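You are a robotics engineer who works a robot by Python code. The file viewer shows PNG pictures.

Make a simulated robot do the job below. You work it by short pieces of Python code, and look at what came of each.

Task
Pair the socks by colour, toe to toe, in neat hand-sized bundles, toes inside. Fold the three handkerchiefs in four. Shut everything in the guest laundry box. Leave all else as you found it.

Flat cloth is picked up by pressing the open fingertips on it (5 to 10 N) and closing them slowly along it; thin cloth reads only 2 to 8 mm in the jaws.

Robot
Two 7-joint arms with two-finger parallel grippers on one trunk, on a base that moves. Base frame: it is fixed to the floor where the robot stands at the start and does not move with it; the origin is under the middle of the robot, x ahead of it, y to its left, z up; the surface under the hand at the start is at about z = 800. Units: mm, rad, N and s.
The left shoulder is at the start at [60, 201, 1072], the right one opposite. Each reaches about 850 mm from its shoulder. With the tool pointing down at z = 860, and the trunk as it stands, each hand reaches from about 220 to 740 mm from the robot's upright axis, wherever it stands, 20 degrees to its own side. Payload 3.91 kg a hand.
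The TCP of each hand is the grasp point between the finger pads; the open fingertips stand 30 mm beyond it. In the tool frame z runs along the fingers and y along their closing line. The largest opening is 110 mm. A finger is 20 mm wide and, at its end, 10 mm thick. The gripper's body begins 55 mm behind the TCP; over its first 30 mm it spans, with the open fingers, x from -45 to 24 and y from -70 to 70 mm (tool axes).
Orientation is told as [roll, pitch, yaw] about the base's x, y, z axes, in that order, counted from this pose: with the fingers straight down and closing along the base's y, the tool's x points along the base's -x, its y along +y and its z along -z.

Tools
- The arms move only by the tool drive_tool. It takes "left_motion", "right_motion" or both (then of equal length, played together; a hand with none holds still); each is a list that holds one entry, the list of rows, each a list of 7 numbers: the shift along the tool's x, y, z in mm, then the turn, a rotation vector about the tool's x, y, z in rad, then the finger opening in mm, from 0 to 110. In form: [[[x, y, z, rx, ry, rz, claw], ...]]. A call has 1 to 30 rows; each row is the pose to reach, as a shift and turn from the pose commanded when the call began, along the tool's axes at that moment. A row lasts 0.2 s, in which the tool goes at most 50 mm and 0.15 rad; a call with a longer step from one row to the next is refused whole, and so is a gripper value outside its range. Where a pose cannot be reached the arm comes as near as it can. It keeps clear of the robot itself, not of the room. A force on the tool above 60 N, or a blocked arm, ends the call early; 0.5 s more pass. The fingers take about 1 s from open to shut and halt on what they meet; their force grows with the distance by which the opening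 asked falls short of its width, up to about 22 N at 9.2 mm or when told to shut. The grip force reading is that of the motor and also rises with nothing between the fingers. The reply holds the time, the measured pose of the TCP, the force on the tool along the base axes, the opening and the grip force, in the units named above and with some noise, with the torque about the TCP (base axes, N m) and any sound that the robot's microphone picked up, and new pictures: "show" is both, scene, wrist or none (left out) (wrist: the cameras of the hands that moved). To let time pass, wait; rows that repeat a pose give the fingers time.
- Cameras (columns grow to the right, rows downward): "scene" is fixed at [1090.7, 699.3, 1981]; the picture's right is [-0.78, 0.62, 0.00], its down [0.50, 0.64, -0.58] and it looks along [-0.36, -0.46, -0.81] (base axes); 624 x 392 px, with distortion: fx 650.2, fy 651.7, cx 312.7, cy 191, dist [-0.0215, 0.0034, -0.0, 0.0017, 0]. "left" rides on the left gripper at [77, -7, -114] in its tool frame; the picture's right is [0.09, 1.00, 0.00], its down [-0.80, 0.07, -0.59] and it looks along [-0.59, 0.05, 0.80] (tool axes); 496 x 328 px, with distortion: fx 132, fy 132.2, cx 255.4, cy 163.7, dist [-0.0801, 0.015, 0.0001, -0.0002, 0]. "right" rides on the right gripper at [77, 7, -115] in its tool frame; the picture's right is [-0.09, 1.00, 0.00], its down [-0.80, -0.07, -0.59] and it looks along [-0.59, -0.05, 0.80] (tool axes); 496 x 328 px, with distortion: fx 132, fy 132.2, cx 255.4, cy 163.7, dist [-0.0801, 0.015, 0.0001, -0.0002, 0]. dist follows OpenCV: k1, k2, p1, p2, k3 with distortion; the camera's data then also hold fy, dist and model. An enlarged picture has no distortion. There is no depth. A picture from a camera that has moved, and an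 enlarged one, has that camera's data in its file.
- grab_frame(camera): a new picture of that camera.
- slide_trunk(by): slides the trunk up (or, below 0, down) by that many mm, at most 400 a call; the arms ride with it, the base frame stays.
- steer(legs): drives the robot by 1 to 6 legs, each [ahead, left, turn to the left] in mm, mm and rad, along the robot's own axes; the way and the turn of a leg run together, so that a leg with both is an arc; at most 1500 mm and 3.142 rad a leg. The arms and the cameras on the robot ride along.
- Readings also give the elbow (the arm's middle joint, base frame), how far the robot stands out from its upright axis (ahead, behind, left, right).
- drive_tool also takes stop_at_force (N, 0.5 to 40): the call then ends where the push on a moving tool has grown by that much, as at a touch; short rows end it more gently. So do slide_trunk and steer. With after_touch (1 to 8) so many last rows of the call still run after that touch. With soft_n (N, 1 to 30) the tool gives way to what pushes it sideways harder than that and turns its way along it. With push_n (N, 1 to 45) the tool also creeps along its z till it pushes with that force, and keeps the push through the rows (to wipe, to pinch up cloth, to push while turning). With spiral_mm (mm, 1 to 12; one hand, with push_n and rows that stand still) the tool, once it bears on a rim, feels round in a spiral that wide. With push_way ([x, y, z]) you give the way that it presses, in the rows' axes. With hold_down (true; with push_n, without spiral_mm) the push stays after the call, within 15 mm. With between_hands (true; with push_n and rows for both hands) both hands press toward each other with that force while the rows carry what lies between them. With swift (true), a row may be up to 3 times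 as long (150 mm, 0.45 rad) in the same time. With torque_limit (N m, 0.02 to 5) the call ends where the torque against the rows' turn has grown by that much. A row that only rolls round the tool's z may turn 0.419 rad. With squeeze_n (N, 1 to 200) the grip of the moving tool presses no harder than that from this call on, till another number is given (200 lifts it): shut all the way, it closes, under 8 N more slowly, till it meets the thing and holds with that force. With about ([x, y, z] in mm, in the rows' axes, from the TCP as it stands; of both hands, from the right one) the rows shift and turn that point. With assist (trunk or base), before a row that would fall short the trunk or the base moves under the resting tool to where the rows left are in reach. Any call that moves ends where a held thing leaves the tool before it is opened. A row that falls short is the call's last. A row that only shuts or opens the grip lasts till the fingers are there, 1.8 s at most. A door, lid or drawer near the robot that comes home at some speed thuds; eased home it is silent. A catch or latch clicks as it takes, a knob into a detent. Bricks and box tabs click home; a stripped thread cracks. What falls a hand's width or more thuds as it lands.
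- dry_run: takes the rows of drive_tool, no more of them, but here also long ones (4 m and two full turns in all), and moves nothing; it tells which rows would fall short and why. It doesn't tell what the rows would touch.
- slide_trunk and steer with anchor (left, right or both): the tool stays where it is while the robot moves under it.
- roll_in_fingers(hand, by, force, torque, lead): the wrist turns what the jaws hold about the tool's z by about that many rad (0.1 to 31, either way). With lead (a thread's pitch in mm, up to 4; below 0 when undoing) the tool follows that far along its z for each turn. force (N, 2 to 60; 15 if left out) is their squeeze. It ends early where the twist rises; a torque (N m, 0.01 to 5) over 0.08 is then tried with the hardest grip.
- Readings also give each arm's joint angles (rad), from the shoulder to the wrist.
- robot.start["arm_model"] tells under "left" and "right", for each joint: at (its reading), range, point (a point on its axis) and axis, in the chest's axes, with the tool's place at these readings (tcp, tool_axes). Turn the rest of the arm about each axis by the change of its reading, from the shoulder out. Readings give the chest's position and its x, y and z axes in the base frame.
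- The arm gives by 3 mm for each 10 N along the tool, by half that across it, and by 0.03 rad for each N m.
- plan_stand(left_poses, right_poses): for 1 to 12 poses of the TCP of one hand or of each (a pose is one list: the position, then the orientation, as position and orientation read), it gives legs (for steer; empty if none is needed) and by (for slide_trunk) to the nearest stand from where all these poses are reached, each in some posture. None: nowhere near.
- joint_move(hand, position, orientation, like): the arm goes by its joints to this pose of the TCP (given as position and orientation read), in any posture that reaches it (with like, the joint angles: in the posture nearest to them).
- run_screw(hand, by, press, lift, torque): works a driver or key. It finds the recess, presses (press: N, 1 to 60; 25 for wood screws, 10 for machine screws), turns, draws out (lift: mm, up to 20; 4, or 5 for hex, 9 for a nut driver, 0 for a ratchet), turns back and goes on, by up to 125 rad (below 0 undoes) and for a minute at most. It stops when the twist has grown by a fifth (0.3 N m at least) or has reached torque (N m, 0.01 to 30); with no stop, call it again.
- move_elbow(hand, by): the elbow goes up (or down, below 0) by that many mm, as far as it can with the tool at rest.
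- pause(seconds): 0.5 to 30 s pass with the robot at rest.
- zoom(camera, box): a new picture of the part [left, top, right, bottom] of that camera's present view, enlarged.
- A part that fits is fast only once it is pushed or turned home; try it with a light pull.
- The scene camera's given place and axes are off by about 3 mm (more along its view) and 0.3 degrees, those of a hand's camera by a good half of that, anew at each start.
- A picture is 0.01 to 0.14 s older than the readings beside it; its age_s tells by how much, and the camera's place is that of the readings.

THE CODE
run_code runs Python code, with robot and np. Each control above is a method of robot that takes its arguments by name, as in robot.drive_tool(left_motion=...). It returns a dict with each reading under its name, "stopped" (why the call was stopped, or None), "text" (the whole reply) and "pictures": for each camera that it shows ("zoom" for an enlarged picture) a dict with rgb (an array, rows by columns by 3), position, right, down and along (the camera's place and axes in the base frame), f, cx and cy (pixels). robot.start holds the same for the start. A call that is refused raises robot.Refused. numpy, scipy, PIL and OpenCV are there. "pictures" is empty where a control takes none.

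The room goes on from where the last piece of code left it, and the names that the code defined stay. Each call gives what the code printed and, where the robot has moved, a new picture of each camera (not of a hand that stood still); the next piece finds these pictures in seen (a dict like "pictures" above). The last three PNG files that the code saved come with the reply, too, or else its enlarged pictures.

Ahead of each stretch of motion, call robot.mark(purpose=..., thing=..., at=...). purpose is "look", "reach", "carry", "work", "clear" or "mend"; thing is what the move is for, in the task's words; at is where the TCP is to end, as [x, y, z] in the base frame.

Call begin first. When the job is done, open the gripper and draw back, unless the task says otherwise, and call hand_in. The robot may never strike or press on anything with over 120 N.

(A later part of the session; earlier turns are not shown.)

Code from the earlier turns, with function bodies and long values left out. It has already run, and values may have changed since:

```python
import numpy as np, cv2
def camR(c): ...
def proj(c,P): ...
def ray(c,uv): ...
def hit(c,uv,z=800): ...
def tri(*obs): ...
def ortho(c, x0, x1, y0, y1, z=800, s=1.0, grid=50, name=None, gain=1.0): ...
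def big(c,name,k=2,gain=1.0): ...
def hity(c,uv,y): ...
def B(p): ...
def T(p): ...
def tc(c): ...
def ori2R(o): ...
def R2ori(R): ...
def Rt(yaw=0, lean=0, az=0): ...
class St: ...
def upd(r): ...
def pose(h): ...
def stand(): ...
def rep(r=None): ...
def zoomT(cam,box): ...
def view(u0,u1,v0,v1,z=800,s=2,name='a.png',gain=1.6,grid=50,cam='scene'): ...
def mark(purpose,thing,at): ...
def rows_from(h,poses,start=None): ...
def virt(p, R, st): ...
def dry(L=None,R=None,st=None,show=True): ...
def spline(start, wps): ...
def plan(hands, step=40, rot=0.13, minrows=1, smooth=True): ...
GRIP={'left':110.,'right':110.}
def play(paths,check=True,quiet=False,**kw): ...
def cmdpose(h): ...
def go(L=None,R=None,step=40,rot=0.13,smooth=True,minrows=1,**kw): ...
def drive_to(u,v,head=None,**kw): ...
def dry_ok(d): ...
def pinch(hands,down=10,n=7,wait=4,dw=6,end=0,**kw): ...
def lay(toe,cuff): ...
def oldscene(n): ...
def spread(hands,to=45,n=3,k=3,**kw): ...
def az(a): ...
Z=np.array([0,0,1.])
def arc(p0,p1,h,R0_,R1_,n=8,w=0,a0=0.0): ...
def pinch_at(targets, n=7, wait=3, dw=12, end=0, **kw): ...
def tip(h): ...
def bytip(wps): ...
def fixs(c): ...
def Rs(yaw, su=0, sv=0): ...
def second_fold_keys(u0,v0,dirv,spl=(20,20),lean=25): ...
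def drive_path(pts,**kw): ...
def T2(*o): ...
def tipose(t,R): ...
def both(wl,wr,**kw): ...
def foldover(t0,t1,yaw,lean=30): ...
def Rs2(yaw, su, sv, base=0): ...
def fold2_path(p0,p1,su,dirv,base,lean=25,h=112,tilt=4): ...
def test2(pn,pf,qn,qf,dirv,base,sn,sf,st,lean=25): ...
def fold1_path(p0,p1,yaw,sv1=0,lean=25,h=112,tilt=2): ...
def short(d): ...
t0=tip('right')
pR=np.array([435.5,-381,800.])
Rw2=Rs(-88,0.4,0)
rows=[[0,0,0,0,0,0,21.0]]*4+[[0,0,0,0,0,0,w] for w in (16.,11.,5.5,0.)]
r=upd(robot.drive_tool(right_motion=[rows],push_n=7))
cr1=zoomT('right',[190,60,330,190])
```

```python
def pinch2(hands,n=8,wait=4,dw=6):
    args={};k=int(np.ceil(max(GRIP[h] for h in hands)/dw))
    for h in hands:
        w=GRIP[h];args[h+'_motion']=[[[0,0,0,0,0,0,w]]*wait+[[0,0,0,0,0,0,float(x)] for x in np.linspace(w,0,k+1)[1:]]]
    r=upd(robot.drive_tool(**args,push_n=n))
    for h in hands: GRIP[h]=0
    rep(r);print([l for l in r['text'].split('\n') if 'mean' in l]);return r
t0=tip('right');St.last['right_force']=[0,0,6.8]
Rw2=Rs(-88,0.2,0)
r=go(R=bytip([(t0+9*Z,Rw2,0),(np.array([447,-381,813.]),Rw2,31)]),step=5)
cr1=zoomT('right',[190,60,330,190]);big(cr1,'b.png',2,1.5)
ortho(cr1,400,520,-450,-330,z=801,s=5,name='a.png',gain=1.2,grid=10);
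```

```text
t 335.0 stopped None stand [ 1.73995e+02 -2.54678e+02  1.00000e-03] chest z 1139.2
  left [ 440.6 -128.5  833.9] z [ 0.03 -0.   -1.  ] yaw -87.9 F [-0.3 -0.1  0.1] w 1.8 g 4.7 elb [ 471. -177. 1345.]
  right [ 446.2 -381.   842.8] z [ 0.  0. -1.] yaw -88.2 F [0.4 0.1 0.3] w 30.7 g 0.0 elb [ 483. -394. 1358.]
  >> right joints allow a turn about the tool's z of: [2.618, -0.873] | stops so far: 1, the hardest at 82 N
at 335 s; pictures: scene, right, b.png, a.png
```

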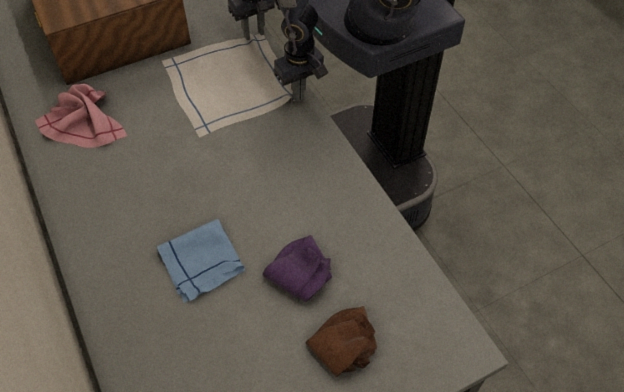

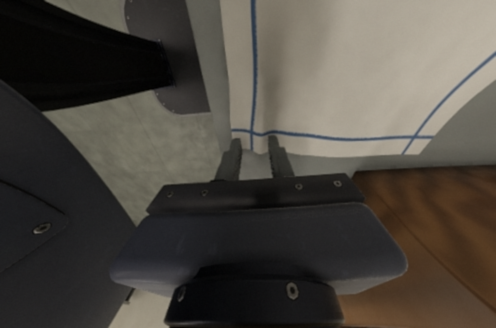

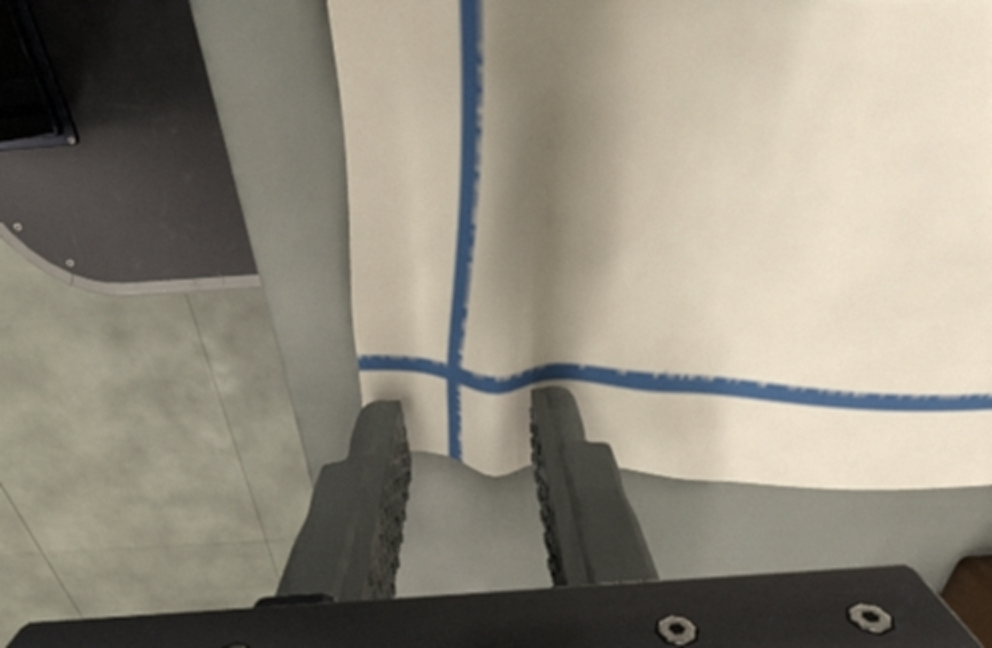

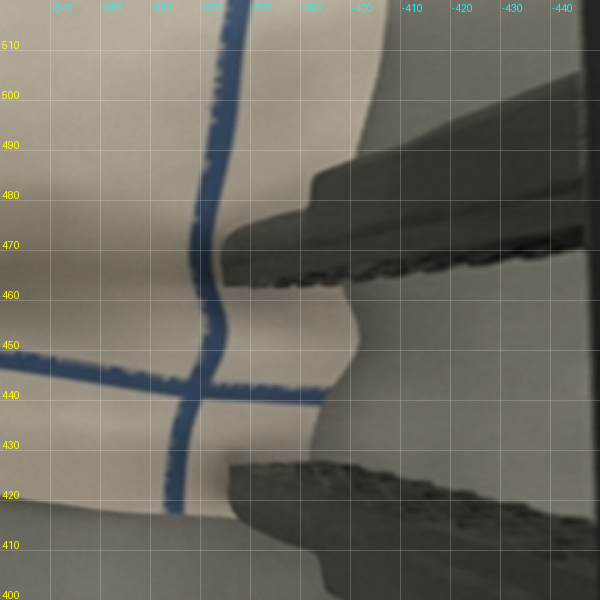

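```python
r=go(R=bytip([(np.array([442,-380,806.]),Rw2,31),(np.array([442,-380,802.3]),Rw2,31)]),step=[4,1.8],quiet=True)
r=pinch2(['right'],n=8,wait=5,dw=6.3)
cz,raw=view(380,800,-470,-50,z=801,s=2.5,gain=1.3,name='a.png')
cr1=zoomT('right',[190,60,330,190]);big(cr1,'b.png',2,1.5)
```

```text
t 344.7 stopped None stand [ 1.73995e+02 -2.54678e+02  1.00000e-03] chest z 1139.2
  left [ 440.5 -128.5  833.9] z [ 0.03 -0.   -1.  ] yaw -87.9 F [-0.6 -0.2 -0.1] w 1.8 g 4.8 elb [ 472. -176. 1345.]
  right [ 442.3 -379.7  831. ] z [ 0.  0. -1.] yaw -87.8 F [-2.6 -0.3 14.8] w 2.2 g 10.1 elb [ 496. -398. 1343.]
  >> right joints allow a turn about the tool's z of: [3.142, -0.873] | stops so far: 1, the hardest at 82 N
['left_mean force: [-0.43, 0.01, 0.06]', 'right_mean force: [0.32, -0.44, 7.82]']
at 347 s; pictures: scene, right, a.png, b.png
```

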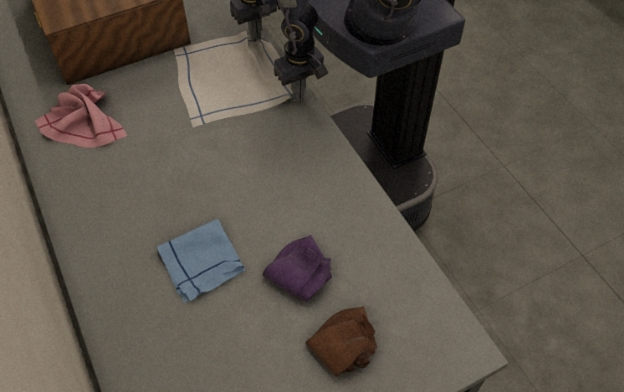

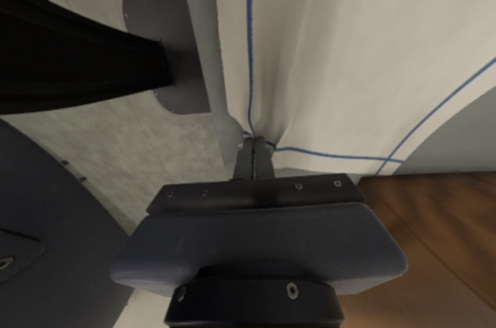

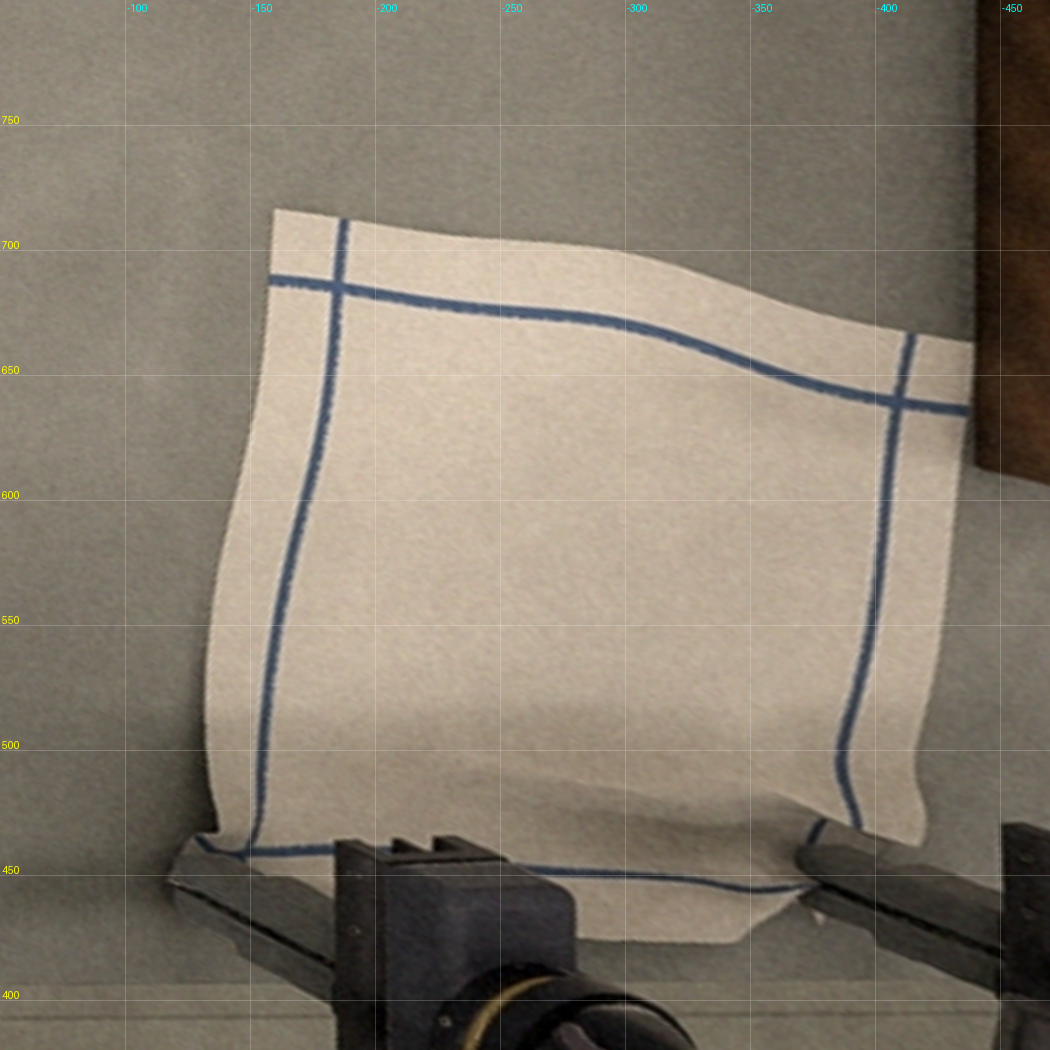

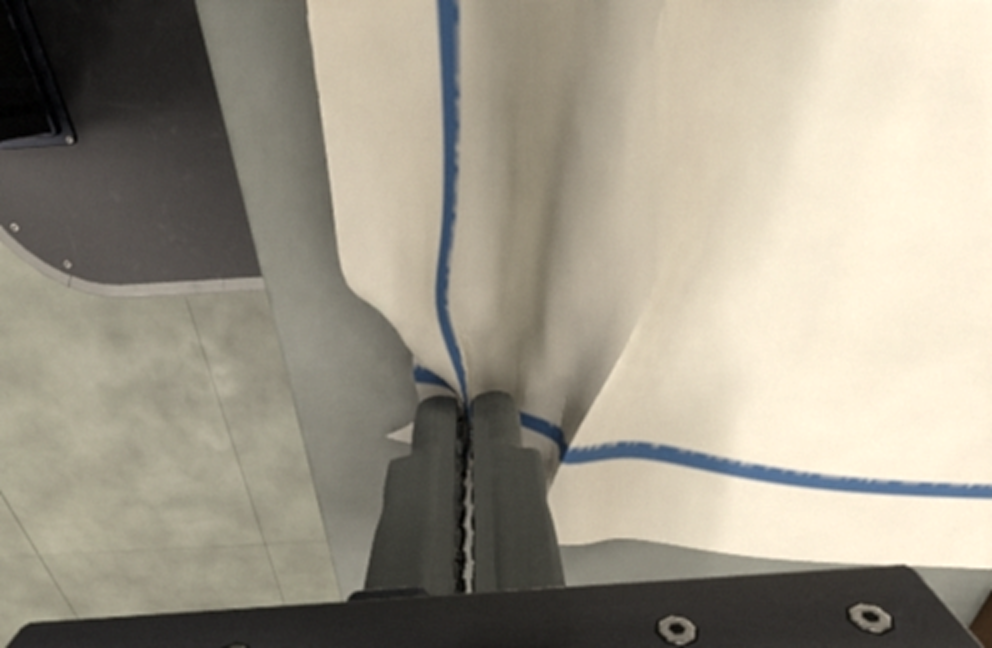

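```python
St.last['right_force']=[0,0,7.8]
tl=tip('left');tr=tip('right')
mark('mend','white handkerchief',[700,-230,1160])
r=both([(tl+[8,0,40],Rs(-90,2),0),(np.array([560,-115,1000.]),Rs(-90,3),0),(np.array([690,-100,1125.]),Rs(-90,6),0)],
       [(tr+[8,0,43],Rs(-90,2),0),(np.array([560,-369,1000.]),Rs(-90,3),0),(np.array([690,-356,1125.]),Rs(-90,6),0)],step=[14,28,28])
cb2=fixs(zoomT('scene',[60,0,330,200]));big(cb2,'a.png',2,1.5)
cr1=zoomT('right',[170,20,370,200]);big(cr1,'b.png',2,1.5)
cl1=zoomT('left',[150,20,350,200]);big(cl1,'c.png',2,1.5)
```

```text
t 352.0 stopped None stand [ 1.73995e+02 -2.54678e+02  1.00000e-03] chest z 1139.8
  left [ 686.6  -99.3 1155.1] z [ 0.1  -0.   -0.99] yaw -89.9 F [-0.3 -0.3  0. ] w 1.8 g 4.5 elb [ 375.  -13. 1444.]
  right [ 684.3 -356.2 1157.6] z [ 0.11  0.   -0.99] yaw -90.0 F [ 0.3  0.5 -0.1] w 2.2 g 10.4 elb [ 356. -344. 1433.]
  >> left joints allow a turn about the tool's z of: [1.92, -5.236] | right joints allow a turn about the tool's z of: [1.92, -5.061] | stops so far: 1, the hardest at 82 N
at 353 s; pictures: scene, right, left, a.png, b.png, c.png
```

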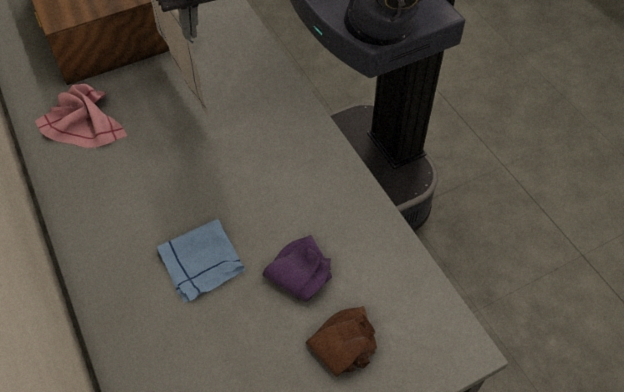

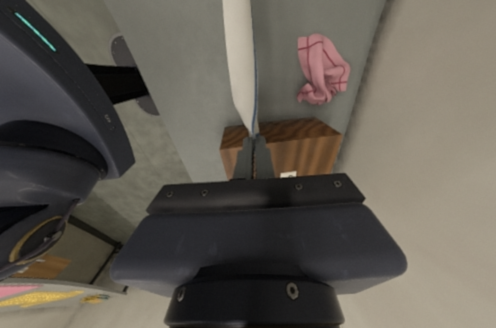

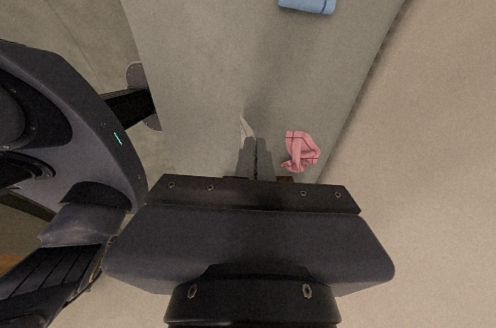

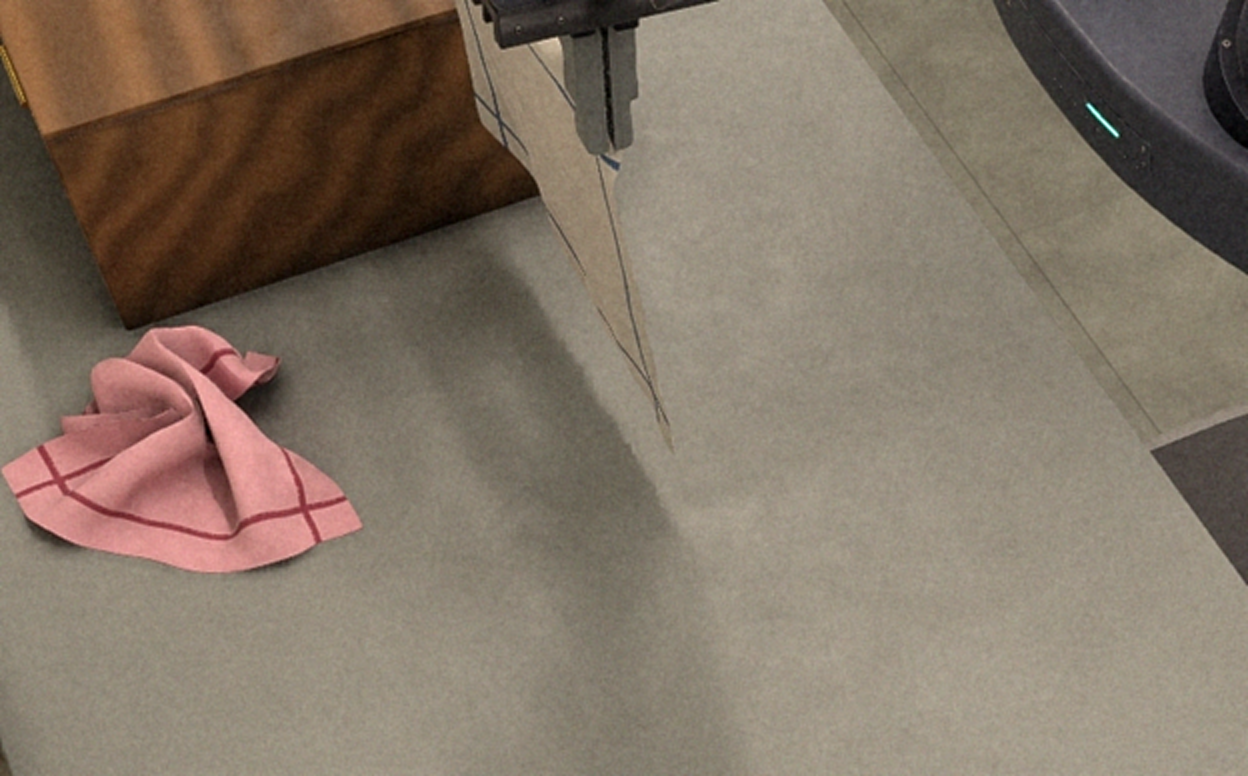

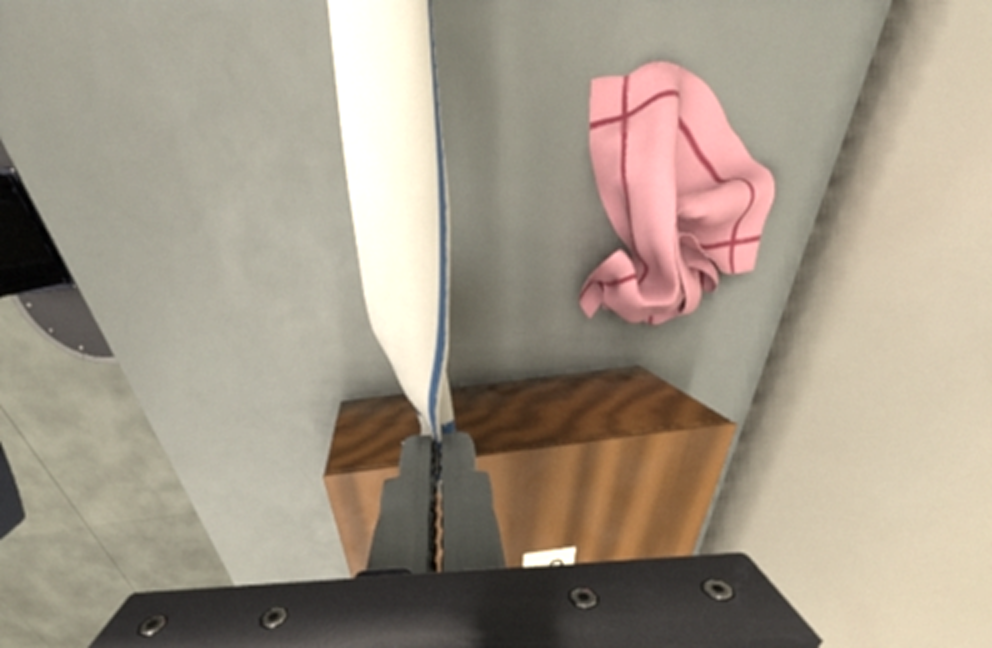

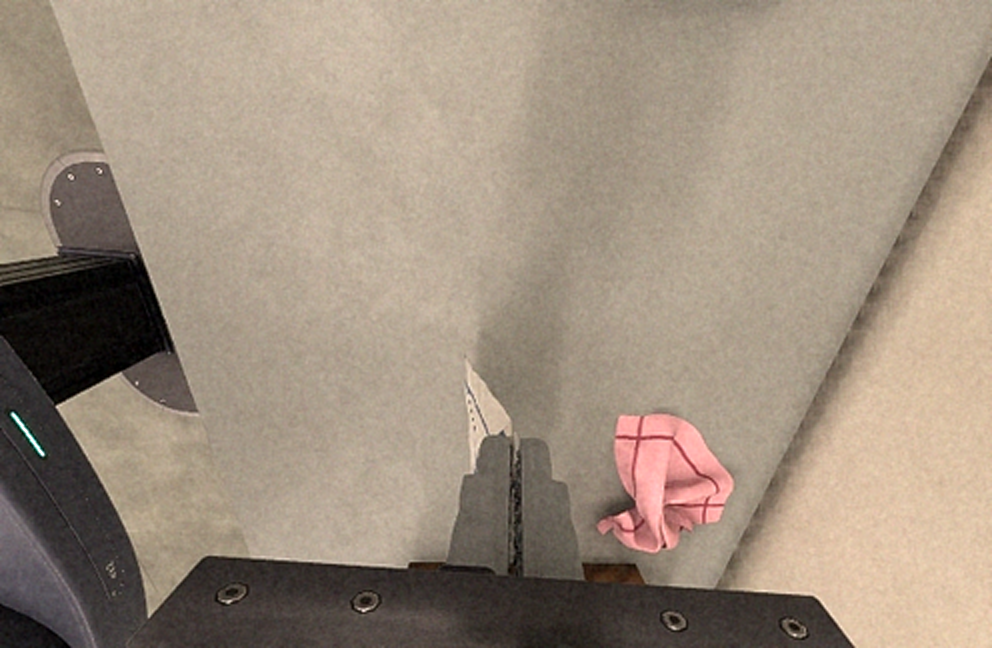

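```python
mark('work','white handkerchief',[760,-183,965])
pts=[(600,1120,-75),(530,1100,-57),(548,1060,-55),(660,975,-55),(762,932,-55)]
r=both([(np.array([u,v,z]),Rs(-90,0),0) for u,z,v in pts],[(np.array([u,v-257,z-9]),Rs(-90,0),0) for u,z,v in pts],step=[28,18,14,18,18])
cz,raw=view(480,820,-380,20,z=801,s=2.5,gain=1.3)
cr1=zoomT('right',[130,0,370,200]);big(cr1,'b.png',2,1.3)
cl1=zoomT('left',[130,40,370,200]);big(cl1,'c.png',2,1.3)
```

```text
t 359.5 stopped None stand [ 1.73995e+02 -2.54678e+02  1.00000e-03] chest z 1138.9
  left [762.9 -54.4 962. ] z [ 0.  0. -1.] yaw -90.1 F [-0.1 -0.3  0.1] w 1.8 g 4.6 elb [ 501.  -21. 1341.]
  right [ 764.8 -312.9  953.6] z [ 0. -0. -1.] yaw -90.0 F [0.2 0.4 0. ] w 2.2 g 9.8 elb [ 485. -305. 1305.]
  >> left joints allow a turn about the tool's z of: [1.92, -4.189] | right joints allow a turn about the tool's z of: [1.571, -5.236] | stops so far: 1, the hardest at 82 N
at 360 s; pictures: scene, right, left, a.png, b.png, c.png
```

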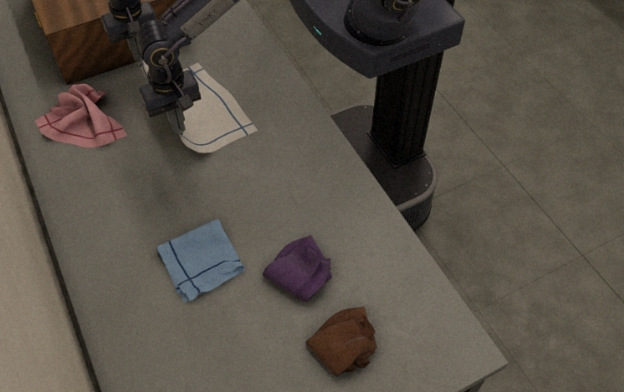

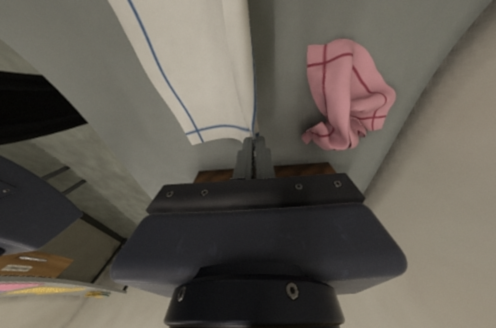

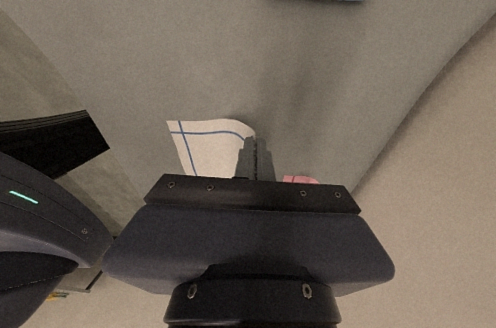

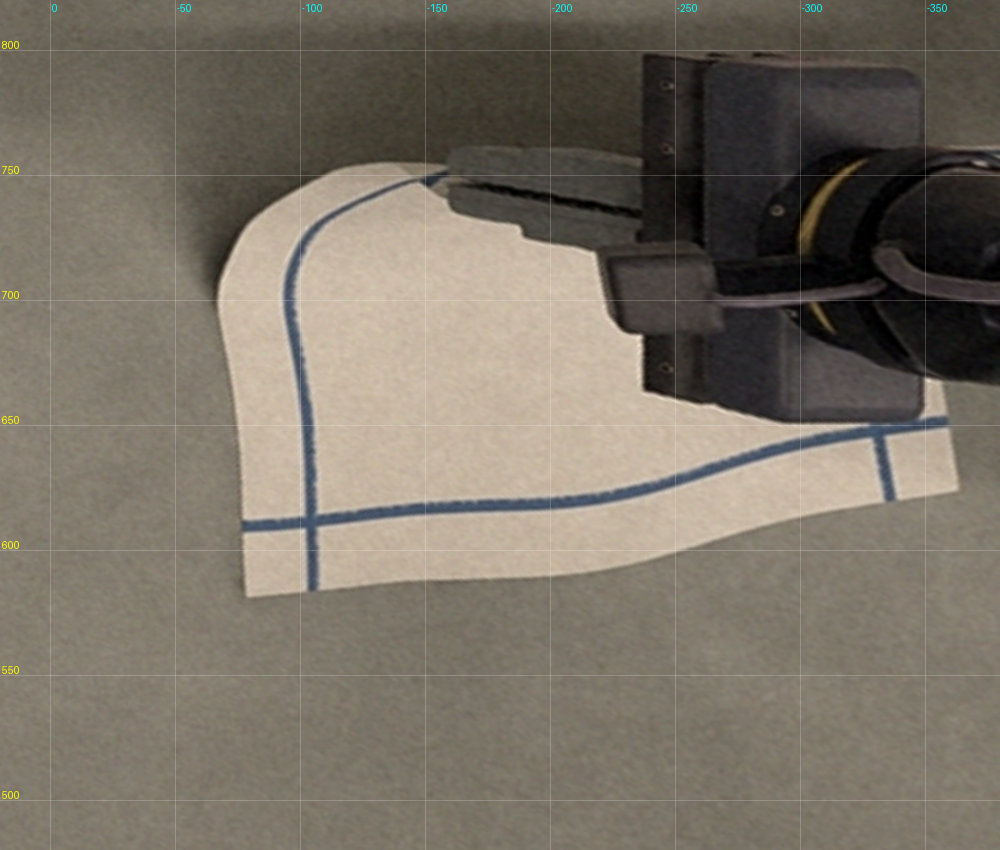

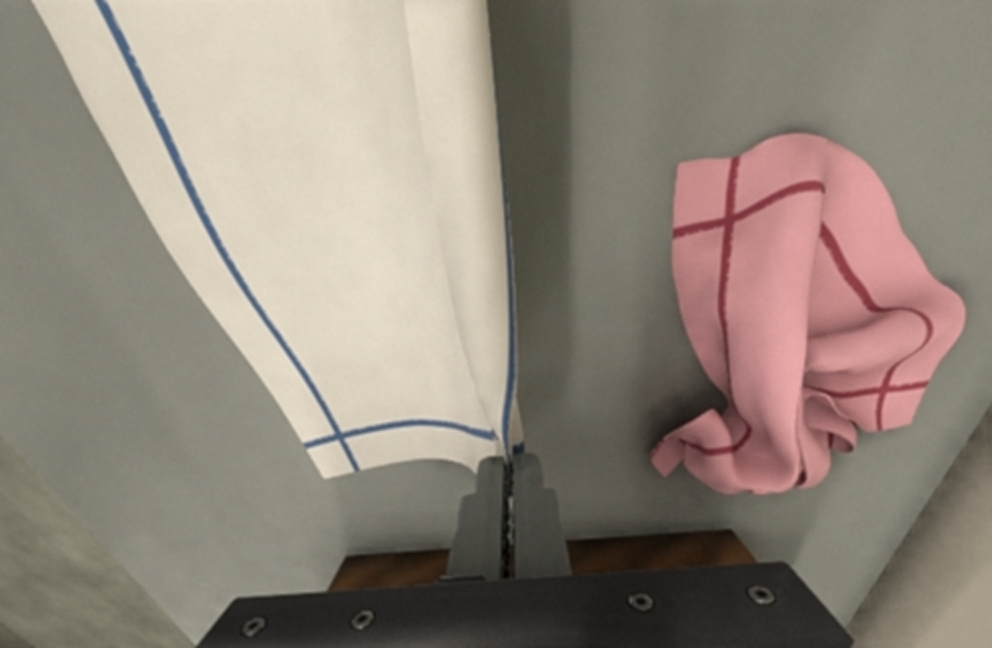

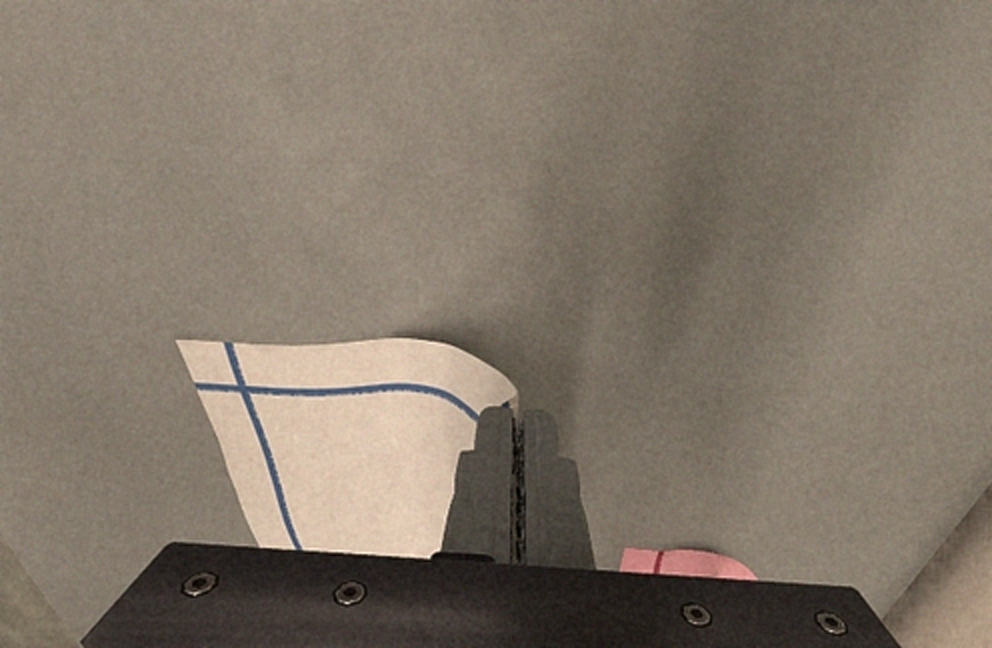

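```python
NL=np.array([574.5,-82,800]);NR=np.array([617.5,-366,800]);e2=(NR-NL)/np.linalg.norm(NR-NL);e1=np.array([-e2[1],e2[0],0]);print(e1,e2,np.linalg.norm(NR-NL))
tL=NL+15*e2+15*e1+8*Z;tR=NR-16*e2+33*e1+8*Z;print(tL,tR,np.linalg.norm(tL-tR))
def foldover2(t0,t1,yaw,base,lean,f=(0.35,0.7,0.93),h=(0.86,0.5,0.17)):
    return [(np.array([*(t0[:2]+(t1[:2]-t0[:2])*a),t1[2]+(t0[2]-t1[2])*b]),Rs2(yaw,lean*min(1,a*1.15),0,base*min(1,a*1.3)),0) for a,b in zip(f,h)]
r=both(foldover2(tip('left'),tL,-90,9,18),foldover2(tip('right'),tR,-90,11,18),step=[20,18,14],rot=0.1)
cz,raw=view(520,800,-400,-30,z=803,s=2.8,gain=1.3)
cr1=zoomT('right',[130,0,370,200]);big(cr1,'b.png',2,1.2)
cl1=zoomT('left',[150,60,370,200]);big(cl1,'c.png',2,1.2)
```

```text
[0.98873112 0.14970225 0.        ] [ 0.14970225 -0.98873112  0.        ] 287.2368360778262
[591.57650059 -94.58543315 808.        ] [ 647.73289115 -345.24012783  808.        ] 256.86828563132264
t 363.0 stopped None stand [ 1.73995e+02 -2.54678e+02  1.00000e-03] chest z 1138.9
  left [594.1 -93.2 857.4] z [ 0.3   0.04 -0.95] yaw -80.8 F [-0.4  0.1 -0.2] w 1.8 g 4.8 elb [ 475. -140. 1358.]
  right [ 645.9 -345.4  855.3] z [ 0.31  0.06 -0.95] yaw -78.9 F [ 0.4  0.4 -0.2] w 2.2 g 10.2 elb [ 487. -377. 1348.]
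  >> left joints allow a turn about the tool's z of: [2.618, -6.283] | right joints allow a turn about the tool's z of: [4.189, -6.283] | stops so far: 1, the hardest at 82 N
at 363 s; pictures: scene, right, left, a.png, b.png, c.png
```

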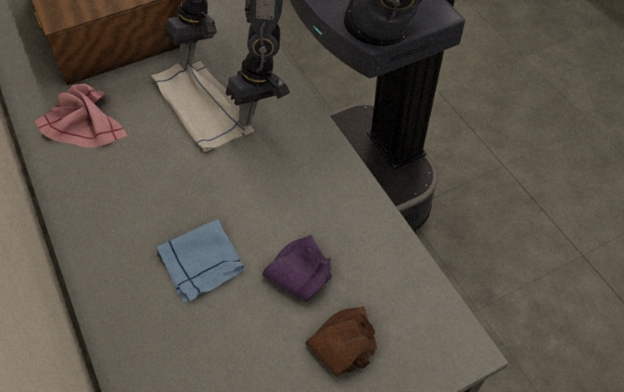

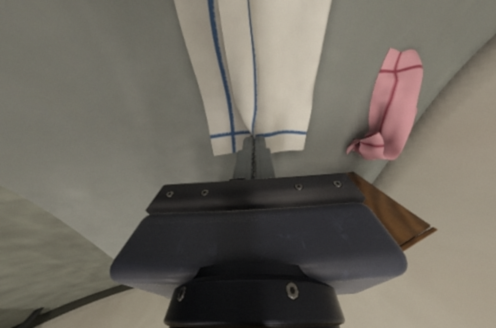

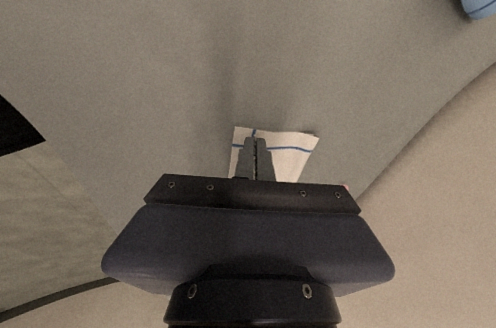

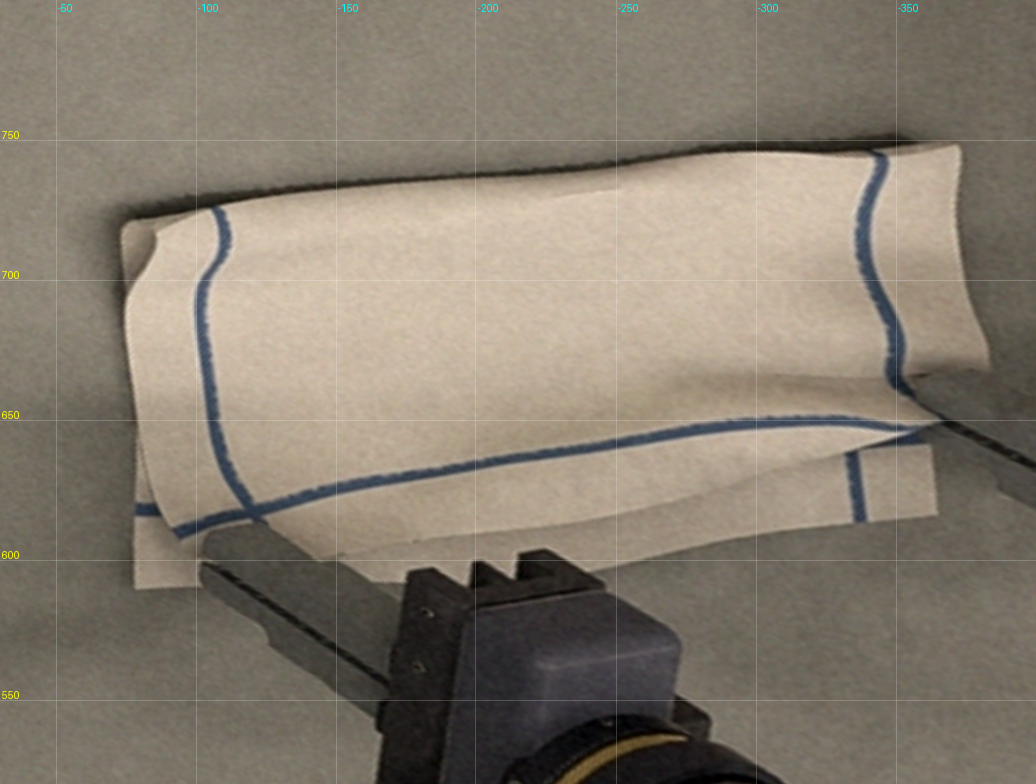

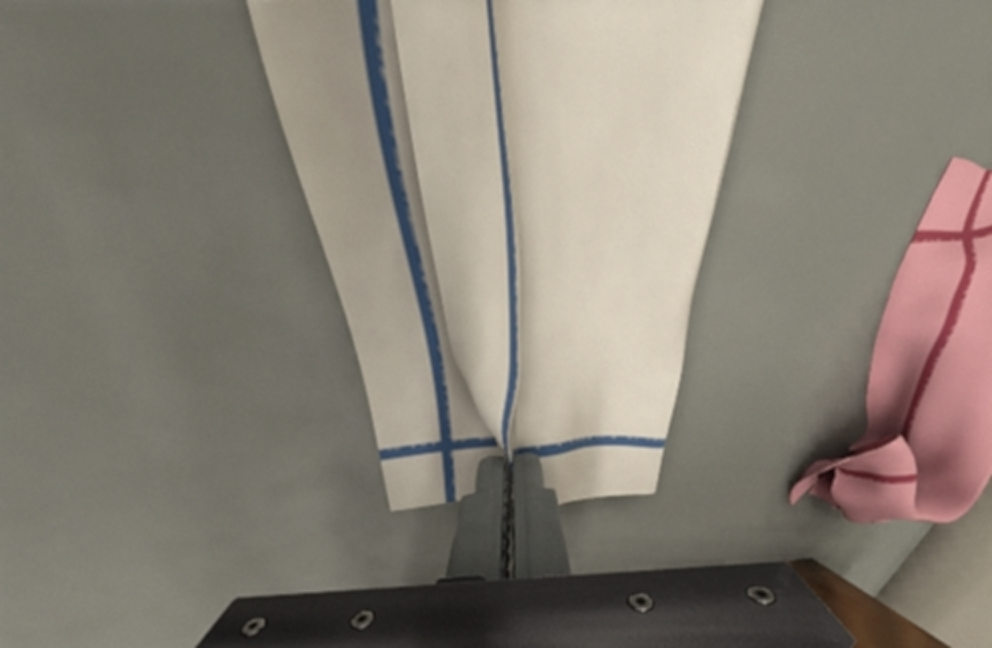

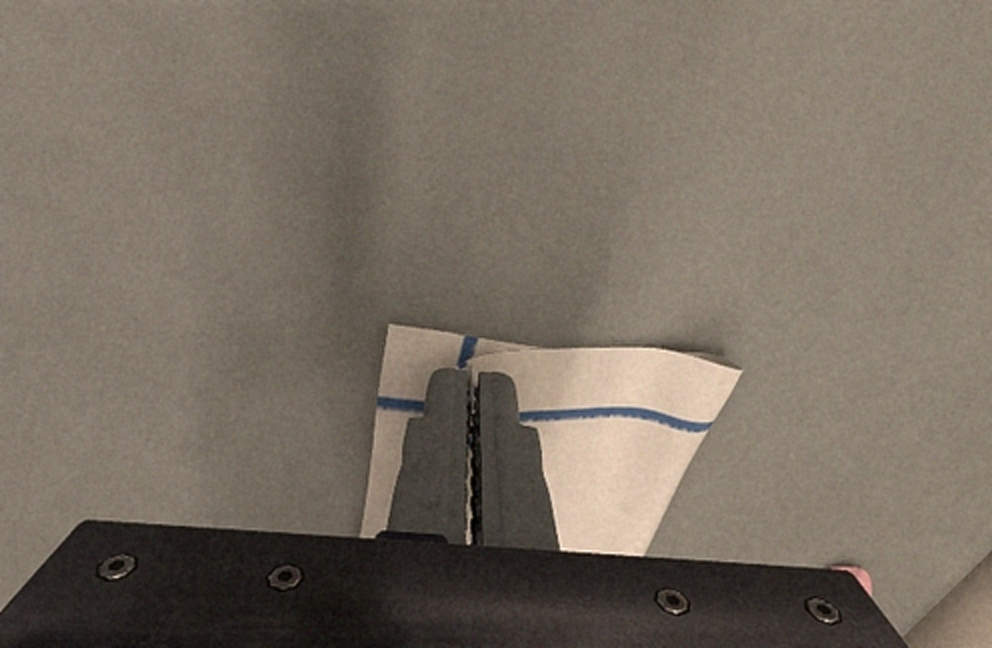

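```python
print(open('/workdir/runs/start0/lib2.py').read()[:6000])
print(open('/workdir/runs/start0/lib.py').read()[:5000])
view(540,800,-420,-20,803,3,'w0.png',1.0)
cl=tc(robot.grab_frame(camera='left')['pictures']['left']);cr=tc(robot.grab_frame(camera='right')['pictures']['right'])
big(cl,'l.png',2,1.0);big(cr,'r.png',2,1.0)
```

```text
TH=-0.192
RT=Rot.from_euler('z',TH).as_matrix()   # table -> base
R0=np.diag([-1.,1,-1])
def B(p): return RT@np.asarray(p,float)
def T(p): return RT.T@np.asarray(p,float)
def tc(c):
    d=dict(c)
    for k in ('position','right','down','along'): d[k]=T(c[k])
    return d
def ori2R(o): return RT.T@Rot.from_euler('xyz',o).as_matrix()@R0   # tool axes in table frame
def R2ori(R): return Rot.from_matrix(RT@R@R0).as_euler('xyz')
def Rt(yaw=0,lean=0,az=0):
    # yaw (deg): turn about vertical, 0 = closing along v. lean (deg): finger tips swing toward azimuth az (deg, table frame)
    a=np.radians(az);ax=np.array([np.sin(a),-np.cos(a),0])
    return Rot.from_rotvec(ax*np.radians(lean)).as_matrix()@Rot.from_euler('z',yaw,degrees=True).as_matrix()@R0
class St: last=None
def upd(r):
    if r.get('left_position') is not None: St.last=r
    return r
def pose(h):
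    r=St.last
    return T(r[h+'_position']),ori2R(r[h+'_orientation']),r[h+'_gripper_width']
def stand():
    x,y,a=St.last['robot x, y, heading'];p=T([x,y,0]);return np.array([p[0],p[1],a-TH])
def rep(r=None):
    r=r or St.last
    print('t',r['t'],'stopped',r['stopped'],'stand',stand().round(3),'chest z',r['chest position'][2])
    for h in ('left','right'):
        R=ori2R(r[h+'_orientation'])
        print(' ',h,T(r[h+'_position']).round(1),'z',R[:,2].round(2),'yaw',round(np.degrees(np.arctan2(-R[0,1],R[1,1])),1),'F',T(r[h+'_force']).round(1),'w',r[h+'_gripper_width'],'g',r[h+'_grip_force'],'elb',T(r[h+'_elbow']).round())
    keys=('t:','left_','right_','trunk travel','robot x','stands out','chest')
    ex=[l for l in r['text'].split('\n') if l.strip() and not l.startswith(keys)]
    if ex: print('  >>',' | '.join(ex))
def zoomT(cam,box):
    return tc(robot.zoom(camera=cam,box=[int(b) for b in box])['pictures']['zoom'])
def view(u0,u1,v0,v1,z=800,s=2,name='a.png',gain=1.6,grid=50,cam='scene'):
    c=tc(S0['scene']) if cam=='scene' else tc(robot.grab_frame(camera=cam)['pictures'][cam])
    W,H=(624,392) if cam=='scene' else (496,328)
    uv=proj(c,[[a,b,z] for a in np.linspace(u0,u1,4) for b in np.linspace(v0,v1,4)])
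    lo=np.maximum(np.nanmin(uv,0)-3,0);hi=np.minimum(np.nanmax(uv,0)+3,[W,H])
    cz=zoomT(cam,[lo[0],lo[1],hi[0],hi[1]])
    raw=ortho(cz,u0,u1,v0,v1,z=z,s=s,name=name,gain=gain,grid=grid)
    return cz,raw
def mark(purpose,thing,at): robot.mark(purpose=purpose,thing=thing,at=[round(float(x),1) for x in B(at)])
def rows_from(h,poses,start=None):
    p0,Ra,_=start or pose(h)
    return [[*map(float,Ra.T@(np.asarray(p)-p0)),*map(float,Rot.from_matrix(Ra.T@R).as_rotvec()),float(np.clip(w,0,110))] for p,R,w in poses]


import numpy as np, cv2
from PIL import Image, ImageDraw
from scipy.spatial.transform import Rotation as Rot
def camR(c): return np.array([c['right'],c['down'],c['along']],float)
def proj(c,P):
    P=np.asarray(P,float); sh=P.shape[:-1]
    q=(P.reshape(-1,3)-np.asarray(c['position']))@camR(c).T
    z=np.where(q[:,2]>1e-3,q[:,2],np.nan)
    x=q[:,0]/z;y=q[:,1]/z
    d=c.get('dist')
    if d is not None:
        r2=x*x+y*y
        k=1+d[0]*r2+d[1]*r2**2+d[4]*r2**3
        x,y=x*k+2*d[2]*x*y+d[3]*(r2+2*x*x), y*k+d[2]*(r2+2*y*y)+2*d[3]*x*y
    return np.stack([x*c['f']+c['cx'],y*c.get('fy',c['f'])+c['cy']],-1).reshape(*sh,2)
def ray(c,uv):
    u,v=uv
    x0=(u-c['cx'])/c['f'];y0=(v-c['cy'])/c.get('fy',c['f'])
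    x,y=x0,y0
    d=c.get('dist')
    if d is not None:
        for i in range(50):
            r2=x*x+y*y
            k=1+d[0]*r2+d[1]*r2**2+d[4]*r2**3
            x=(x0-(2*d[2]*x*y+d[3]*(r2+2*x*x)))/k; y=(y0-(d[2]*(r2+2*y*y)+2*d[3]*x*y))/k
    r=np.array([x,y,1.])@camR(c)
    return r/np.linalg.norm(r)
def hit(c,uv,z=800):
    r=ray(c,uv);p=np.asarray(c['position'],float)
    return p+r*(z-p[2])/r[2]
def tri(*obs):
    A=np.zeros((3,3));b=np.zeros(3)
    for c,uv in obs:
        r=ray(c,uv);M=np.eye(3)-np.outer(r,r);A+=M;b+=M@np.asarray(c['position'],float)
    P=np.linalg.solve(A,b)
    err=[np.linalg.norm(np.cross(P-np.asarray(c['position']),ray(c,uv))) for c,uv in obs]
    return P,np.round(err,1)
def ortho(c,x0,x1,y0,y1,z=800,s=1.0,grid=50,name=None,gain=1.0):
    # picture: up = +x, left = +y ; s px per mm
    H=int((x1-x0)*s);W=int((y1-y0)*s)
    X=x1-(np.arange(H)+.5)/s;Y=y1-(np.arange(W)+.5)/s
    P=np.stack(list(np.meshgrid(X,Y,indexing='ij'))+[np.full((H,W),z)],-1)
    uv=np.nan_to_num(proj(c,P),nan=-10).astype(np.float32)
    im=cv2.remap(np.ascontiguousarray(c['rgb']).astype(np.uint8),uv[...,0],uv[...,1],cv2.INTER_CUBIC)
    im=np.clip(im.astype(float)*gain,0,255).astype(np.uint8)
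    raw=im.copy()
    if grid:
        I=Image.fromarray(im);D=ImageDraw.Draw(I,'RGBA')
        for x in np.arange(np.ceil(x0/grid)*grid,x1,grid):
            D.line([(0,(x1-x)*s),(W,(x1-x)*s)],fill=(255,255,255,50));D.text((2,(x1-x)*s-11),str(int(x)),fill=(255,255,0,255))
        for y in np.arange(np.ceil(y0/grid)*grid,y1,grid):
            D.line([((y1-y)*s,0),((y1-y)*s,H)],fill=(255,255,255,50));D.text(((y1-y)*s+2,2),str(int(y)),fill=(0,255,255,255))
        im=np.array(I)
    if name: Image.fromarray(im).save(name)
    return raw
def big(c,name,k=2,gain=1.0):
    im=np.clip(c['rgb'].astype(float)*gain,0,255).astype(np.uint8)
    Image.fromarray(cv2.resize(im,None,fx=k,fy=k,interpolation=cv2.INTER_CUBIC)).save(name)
at 363 s; pictures: w0.png, l.png, r.png
```

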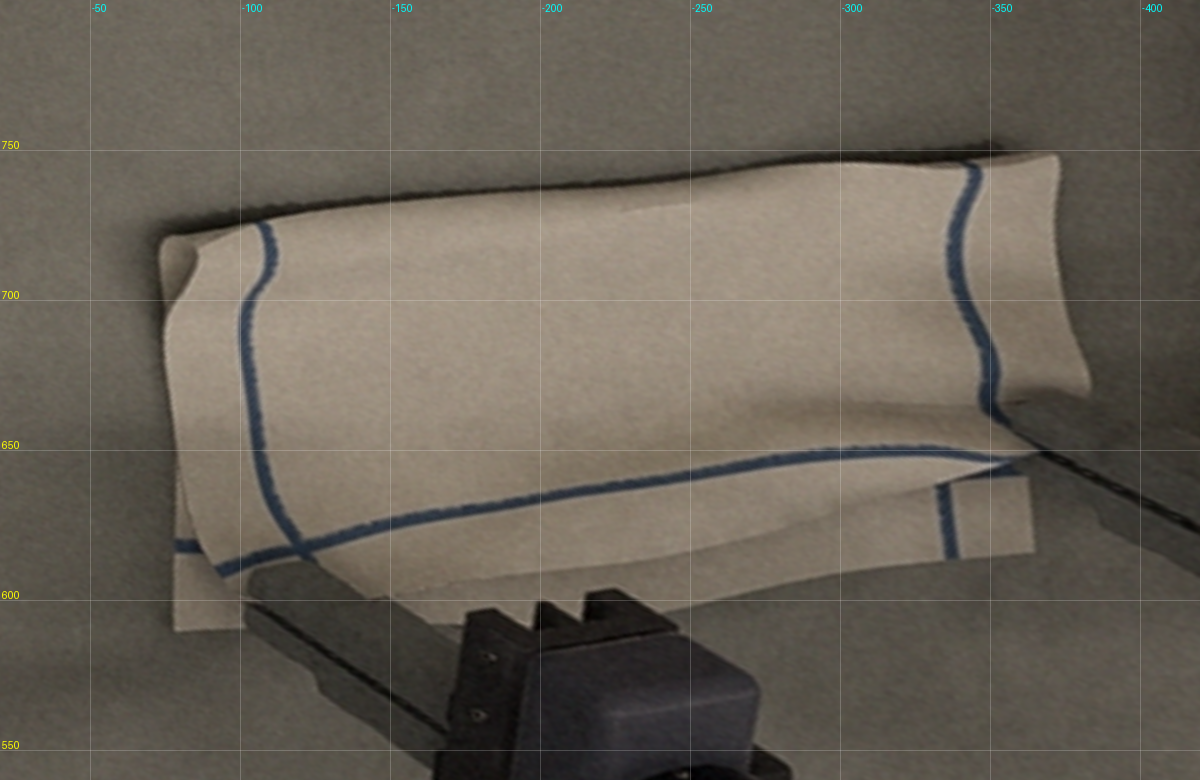

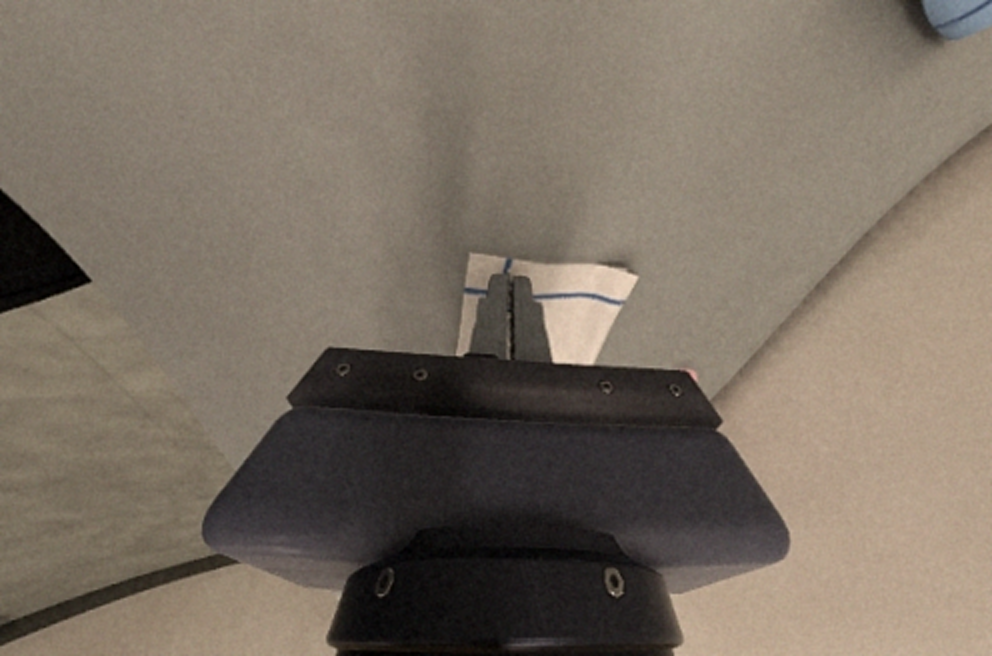

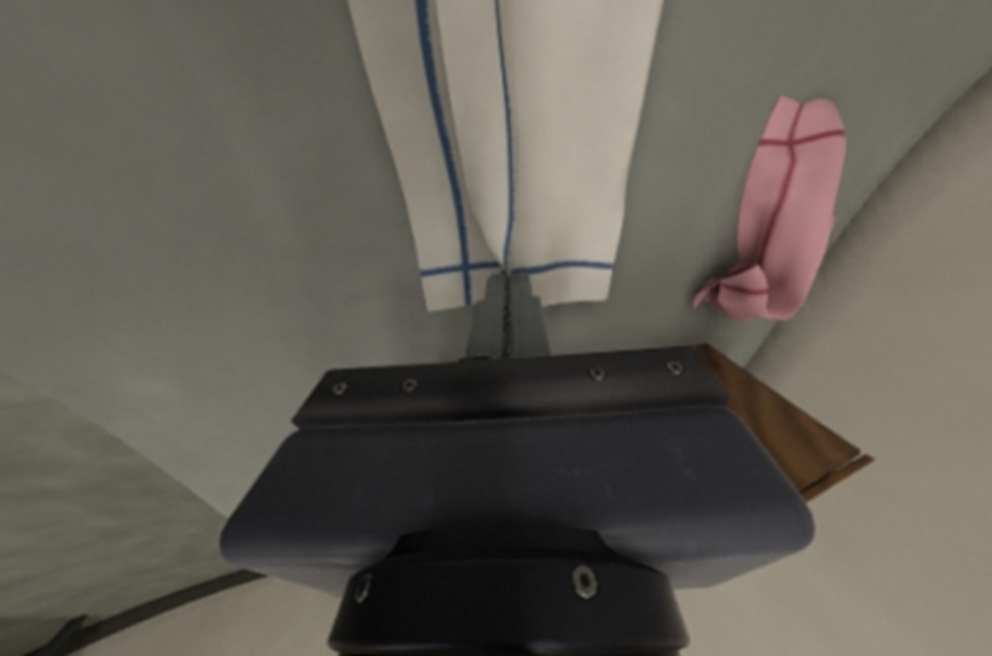

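```python
RL=Rs2(-90,22,0,8);RR=Rs2(-90,22,0,9)
tL=np.array([603.,-94,808]);tR=np.array([641.,-346,808])
mark('work','white handkerchief',tR+30*Z)
r=both([(np.array([602,-93.,820]),RL,0),(tL,RL,0)],[(np.array([643,-345.5,820]),RR,0),(tR,RR,0)],step=12)
view(540,800,-420,-20,803,3,'w0.png',1.0)
```

```text
t 364.2 stopped None stand [ 1.73995e+02 -2.54678e+02  1.00000e-03] chest z 1140.2
  left [592. -96. 836.] z [ 0.37  0.06 -0.93] yaw -82.1 F [-0.3  0.4  0.2] w 1.8 g 4.9 elb [ 487. -171. 1331.]
  right [ 630.1 -347.5  836.4] z [ 0.36  0.06 -0.93] yaw -81.3 F [0.6 0.  0. ] w 2.2 g 9.4 elb [ 508. -411. 1332.]
  >> left joints allow a turn about the tool's z of: [3.491, -6.283] | right joints allow a turn about the tool's z of: [3.665, -3.142] | stops so far: 1, the hardest at 82 N
at 364 s; pictures: scene, right, left, w0.png
```

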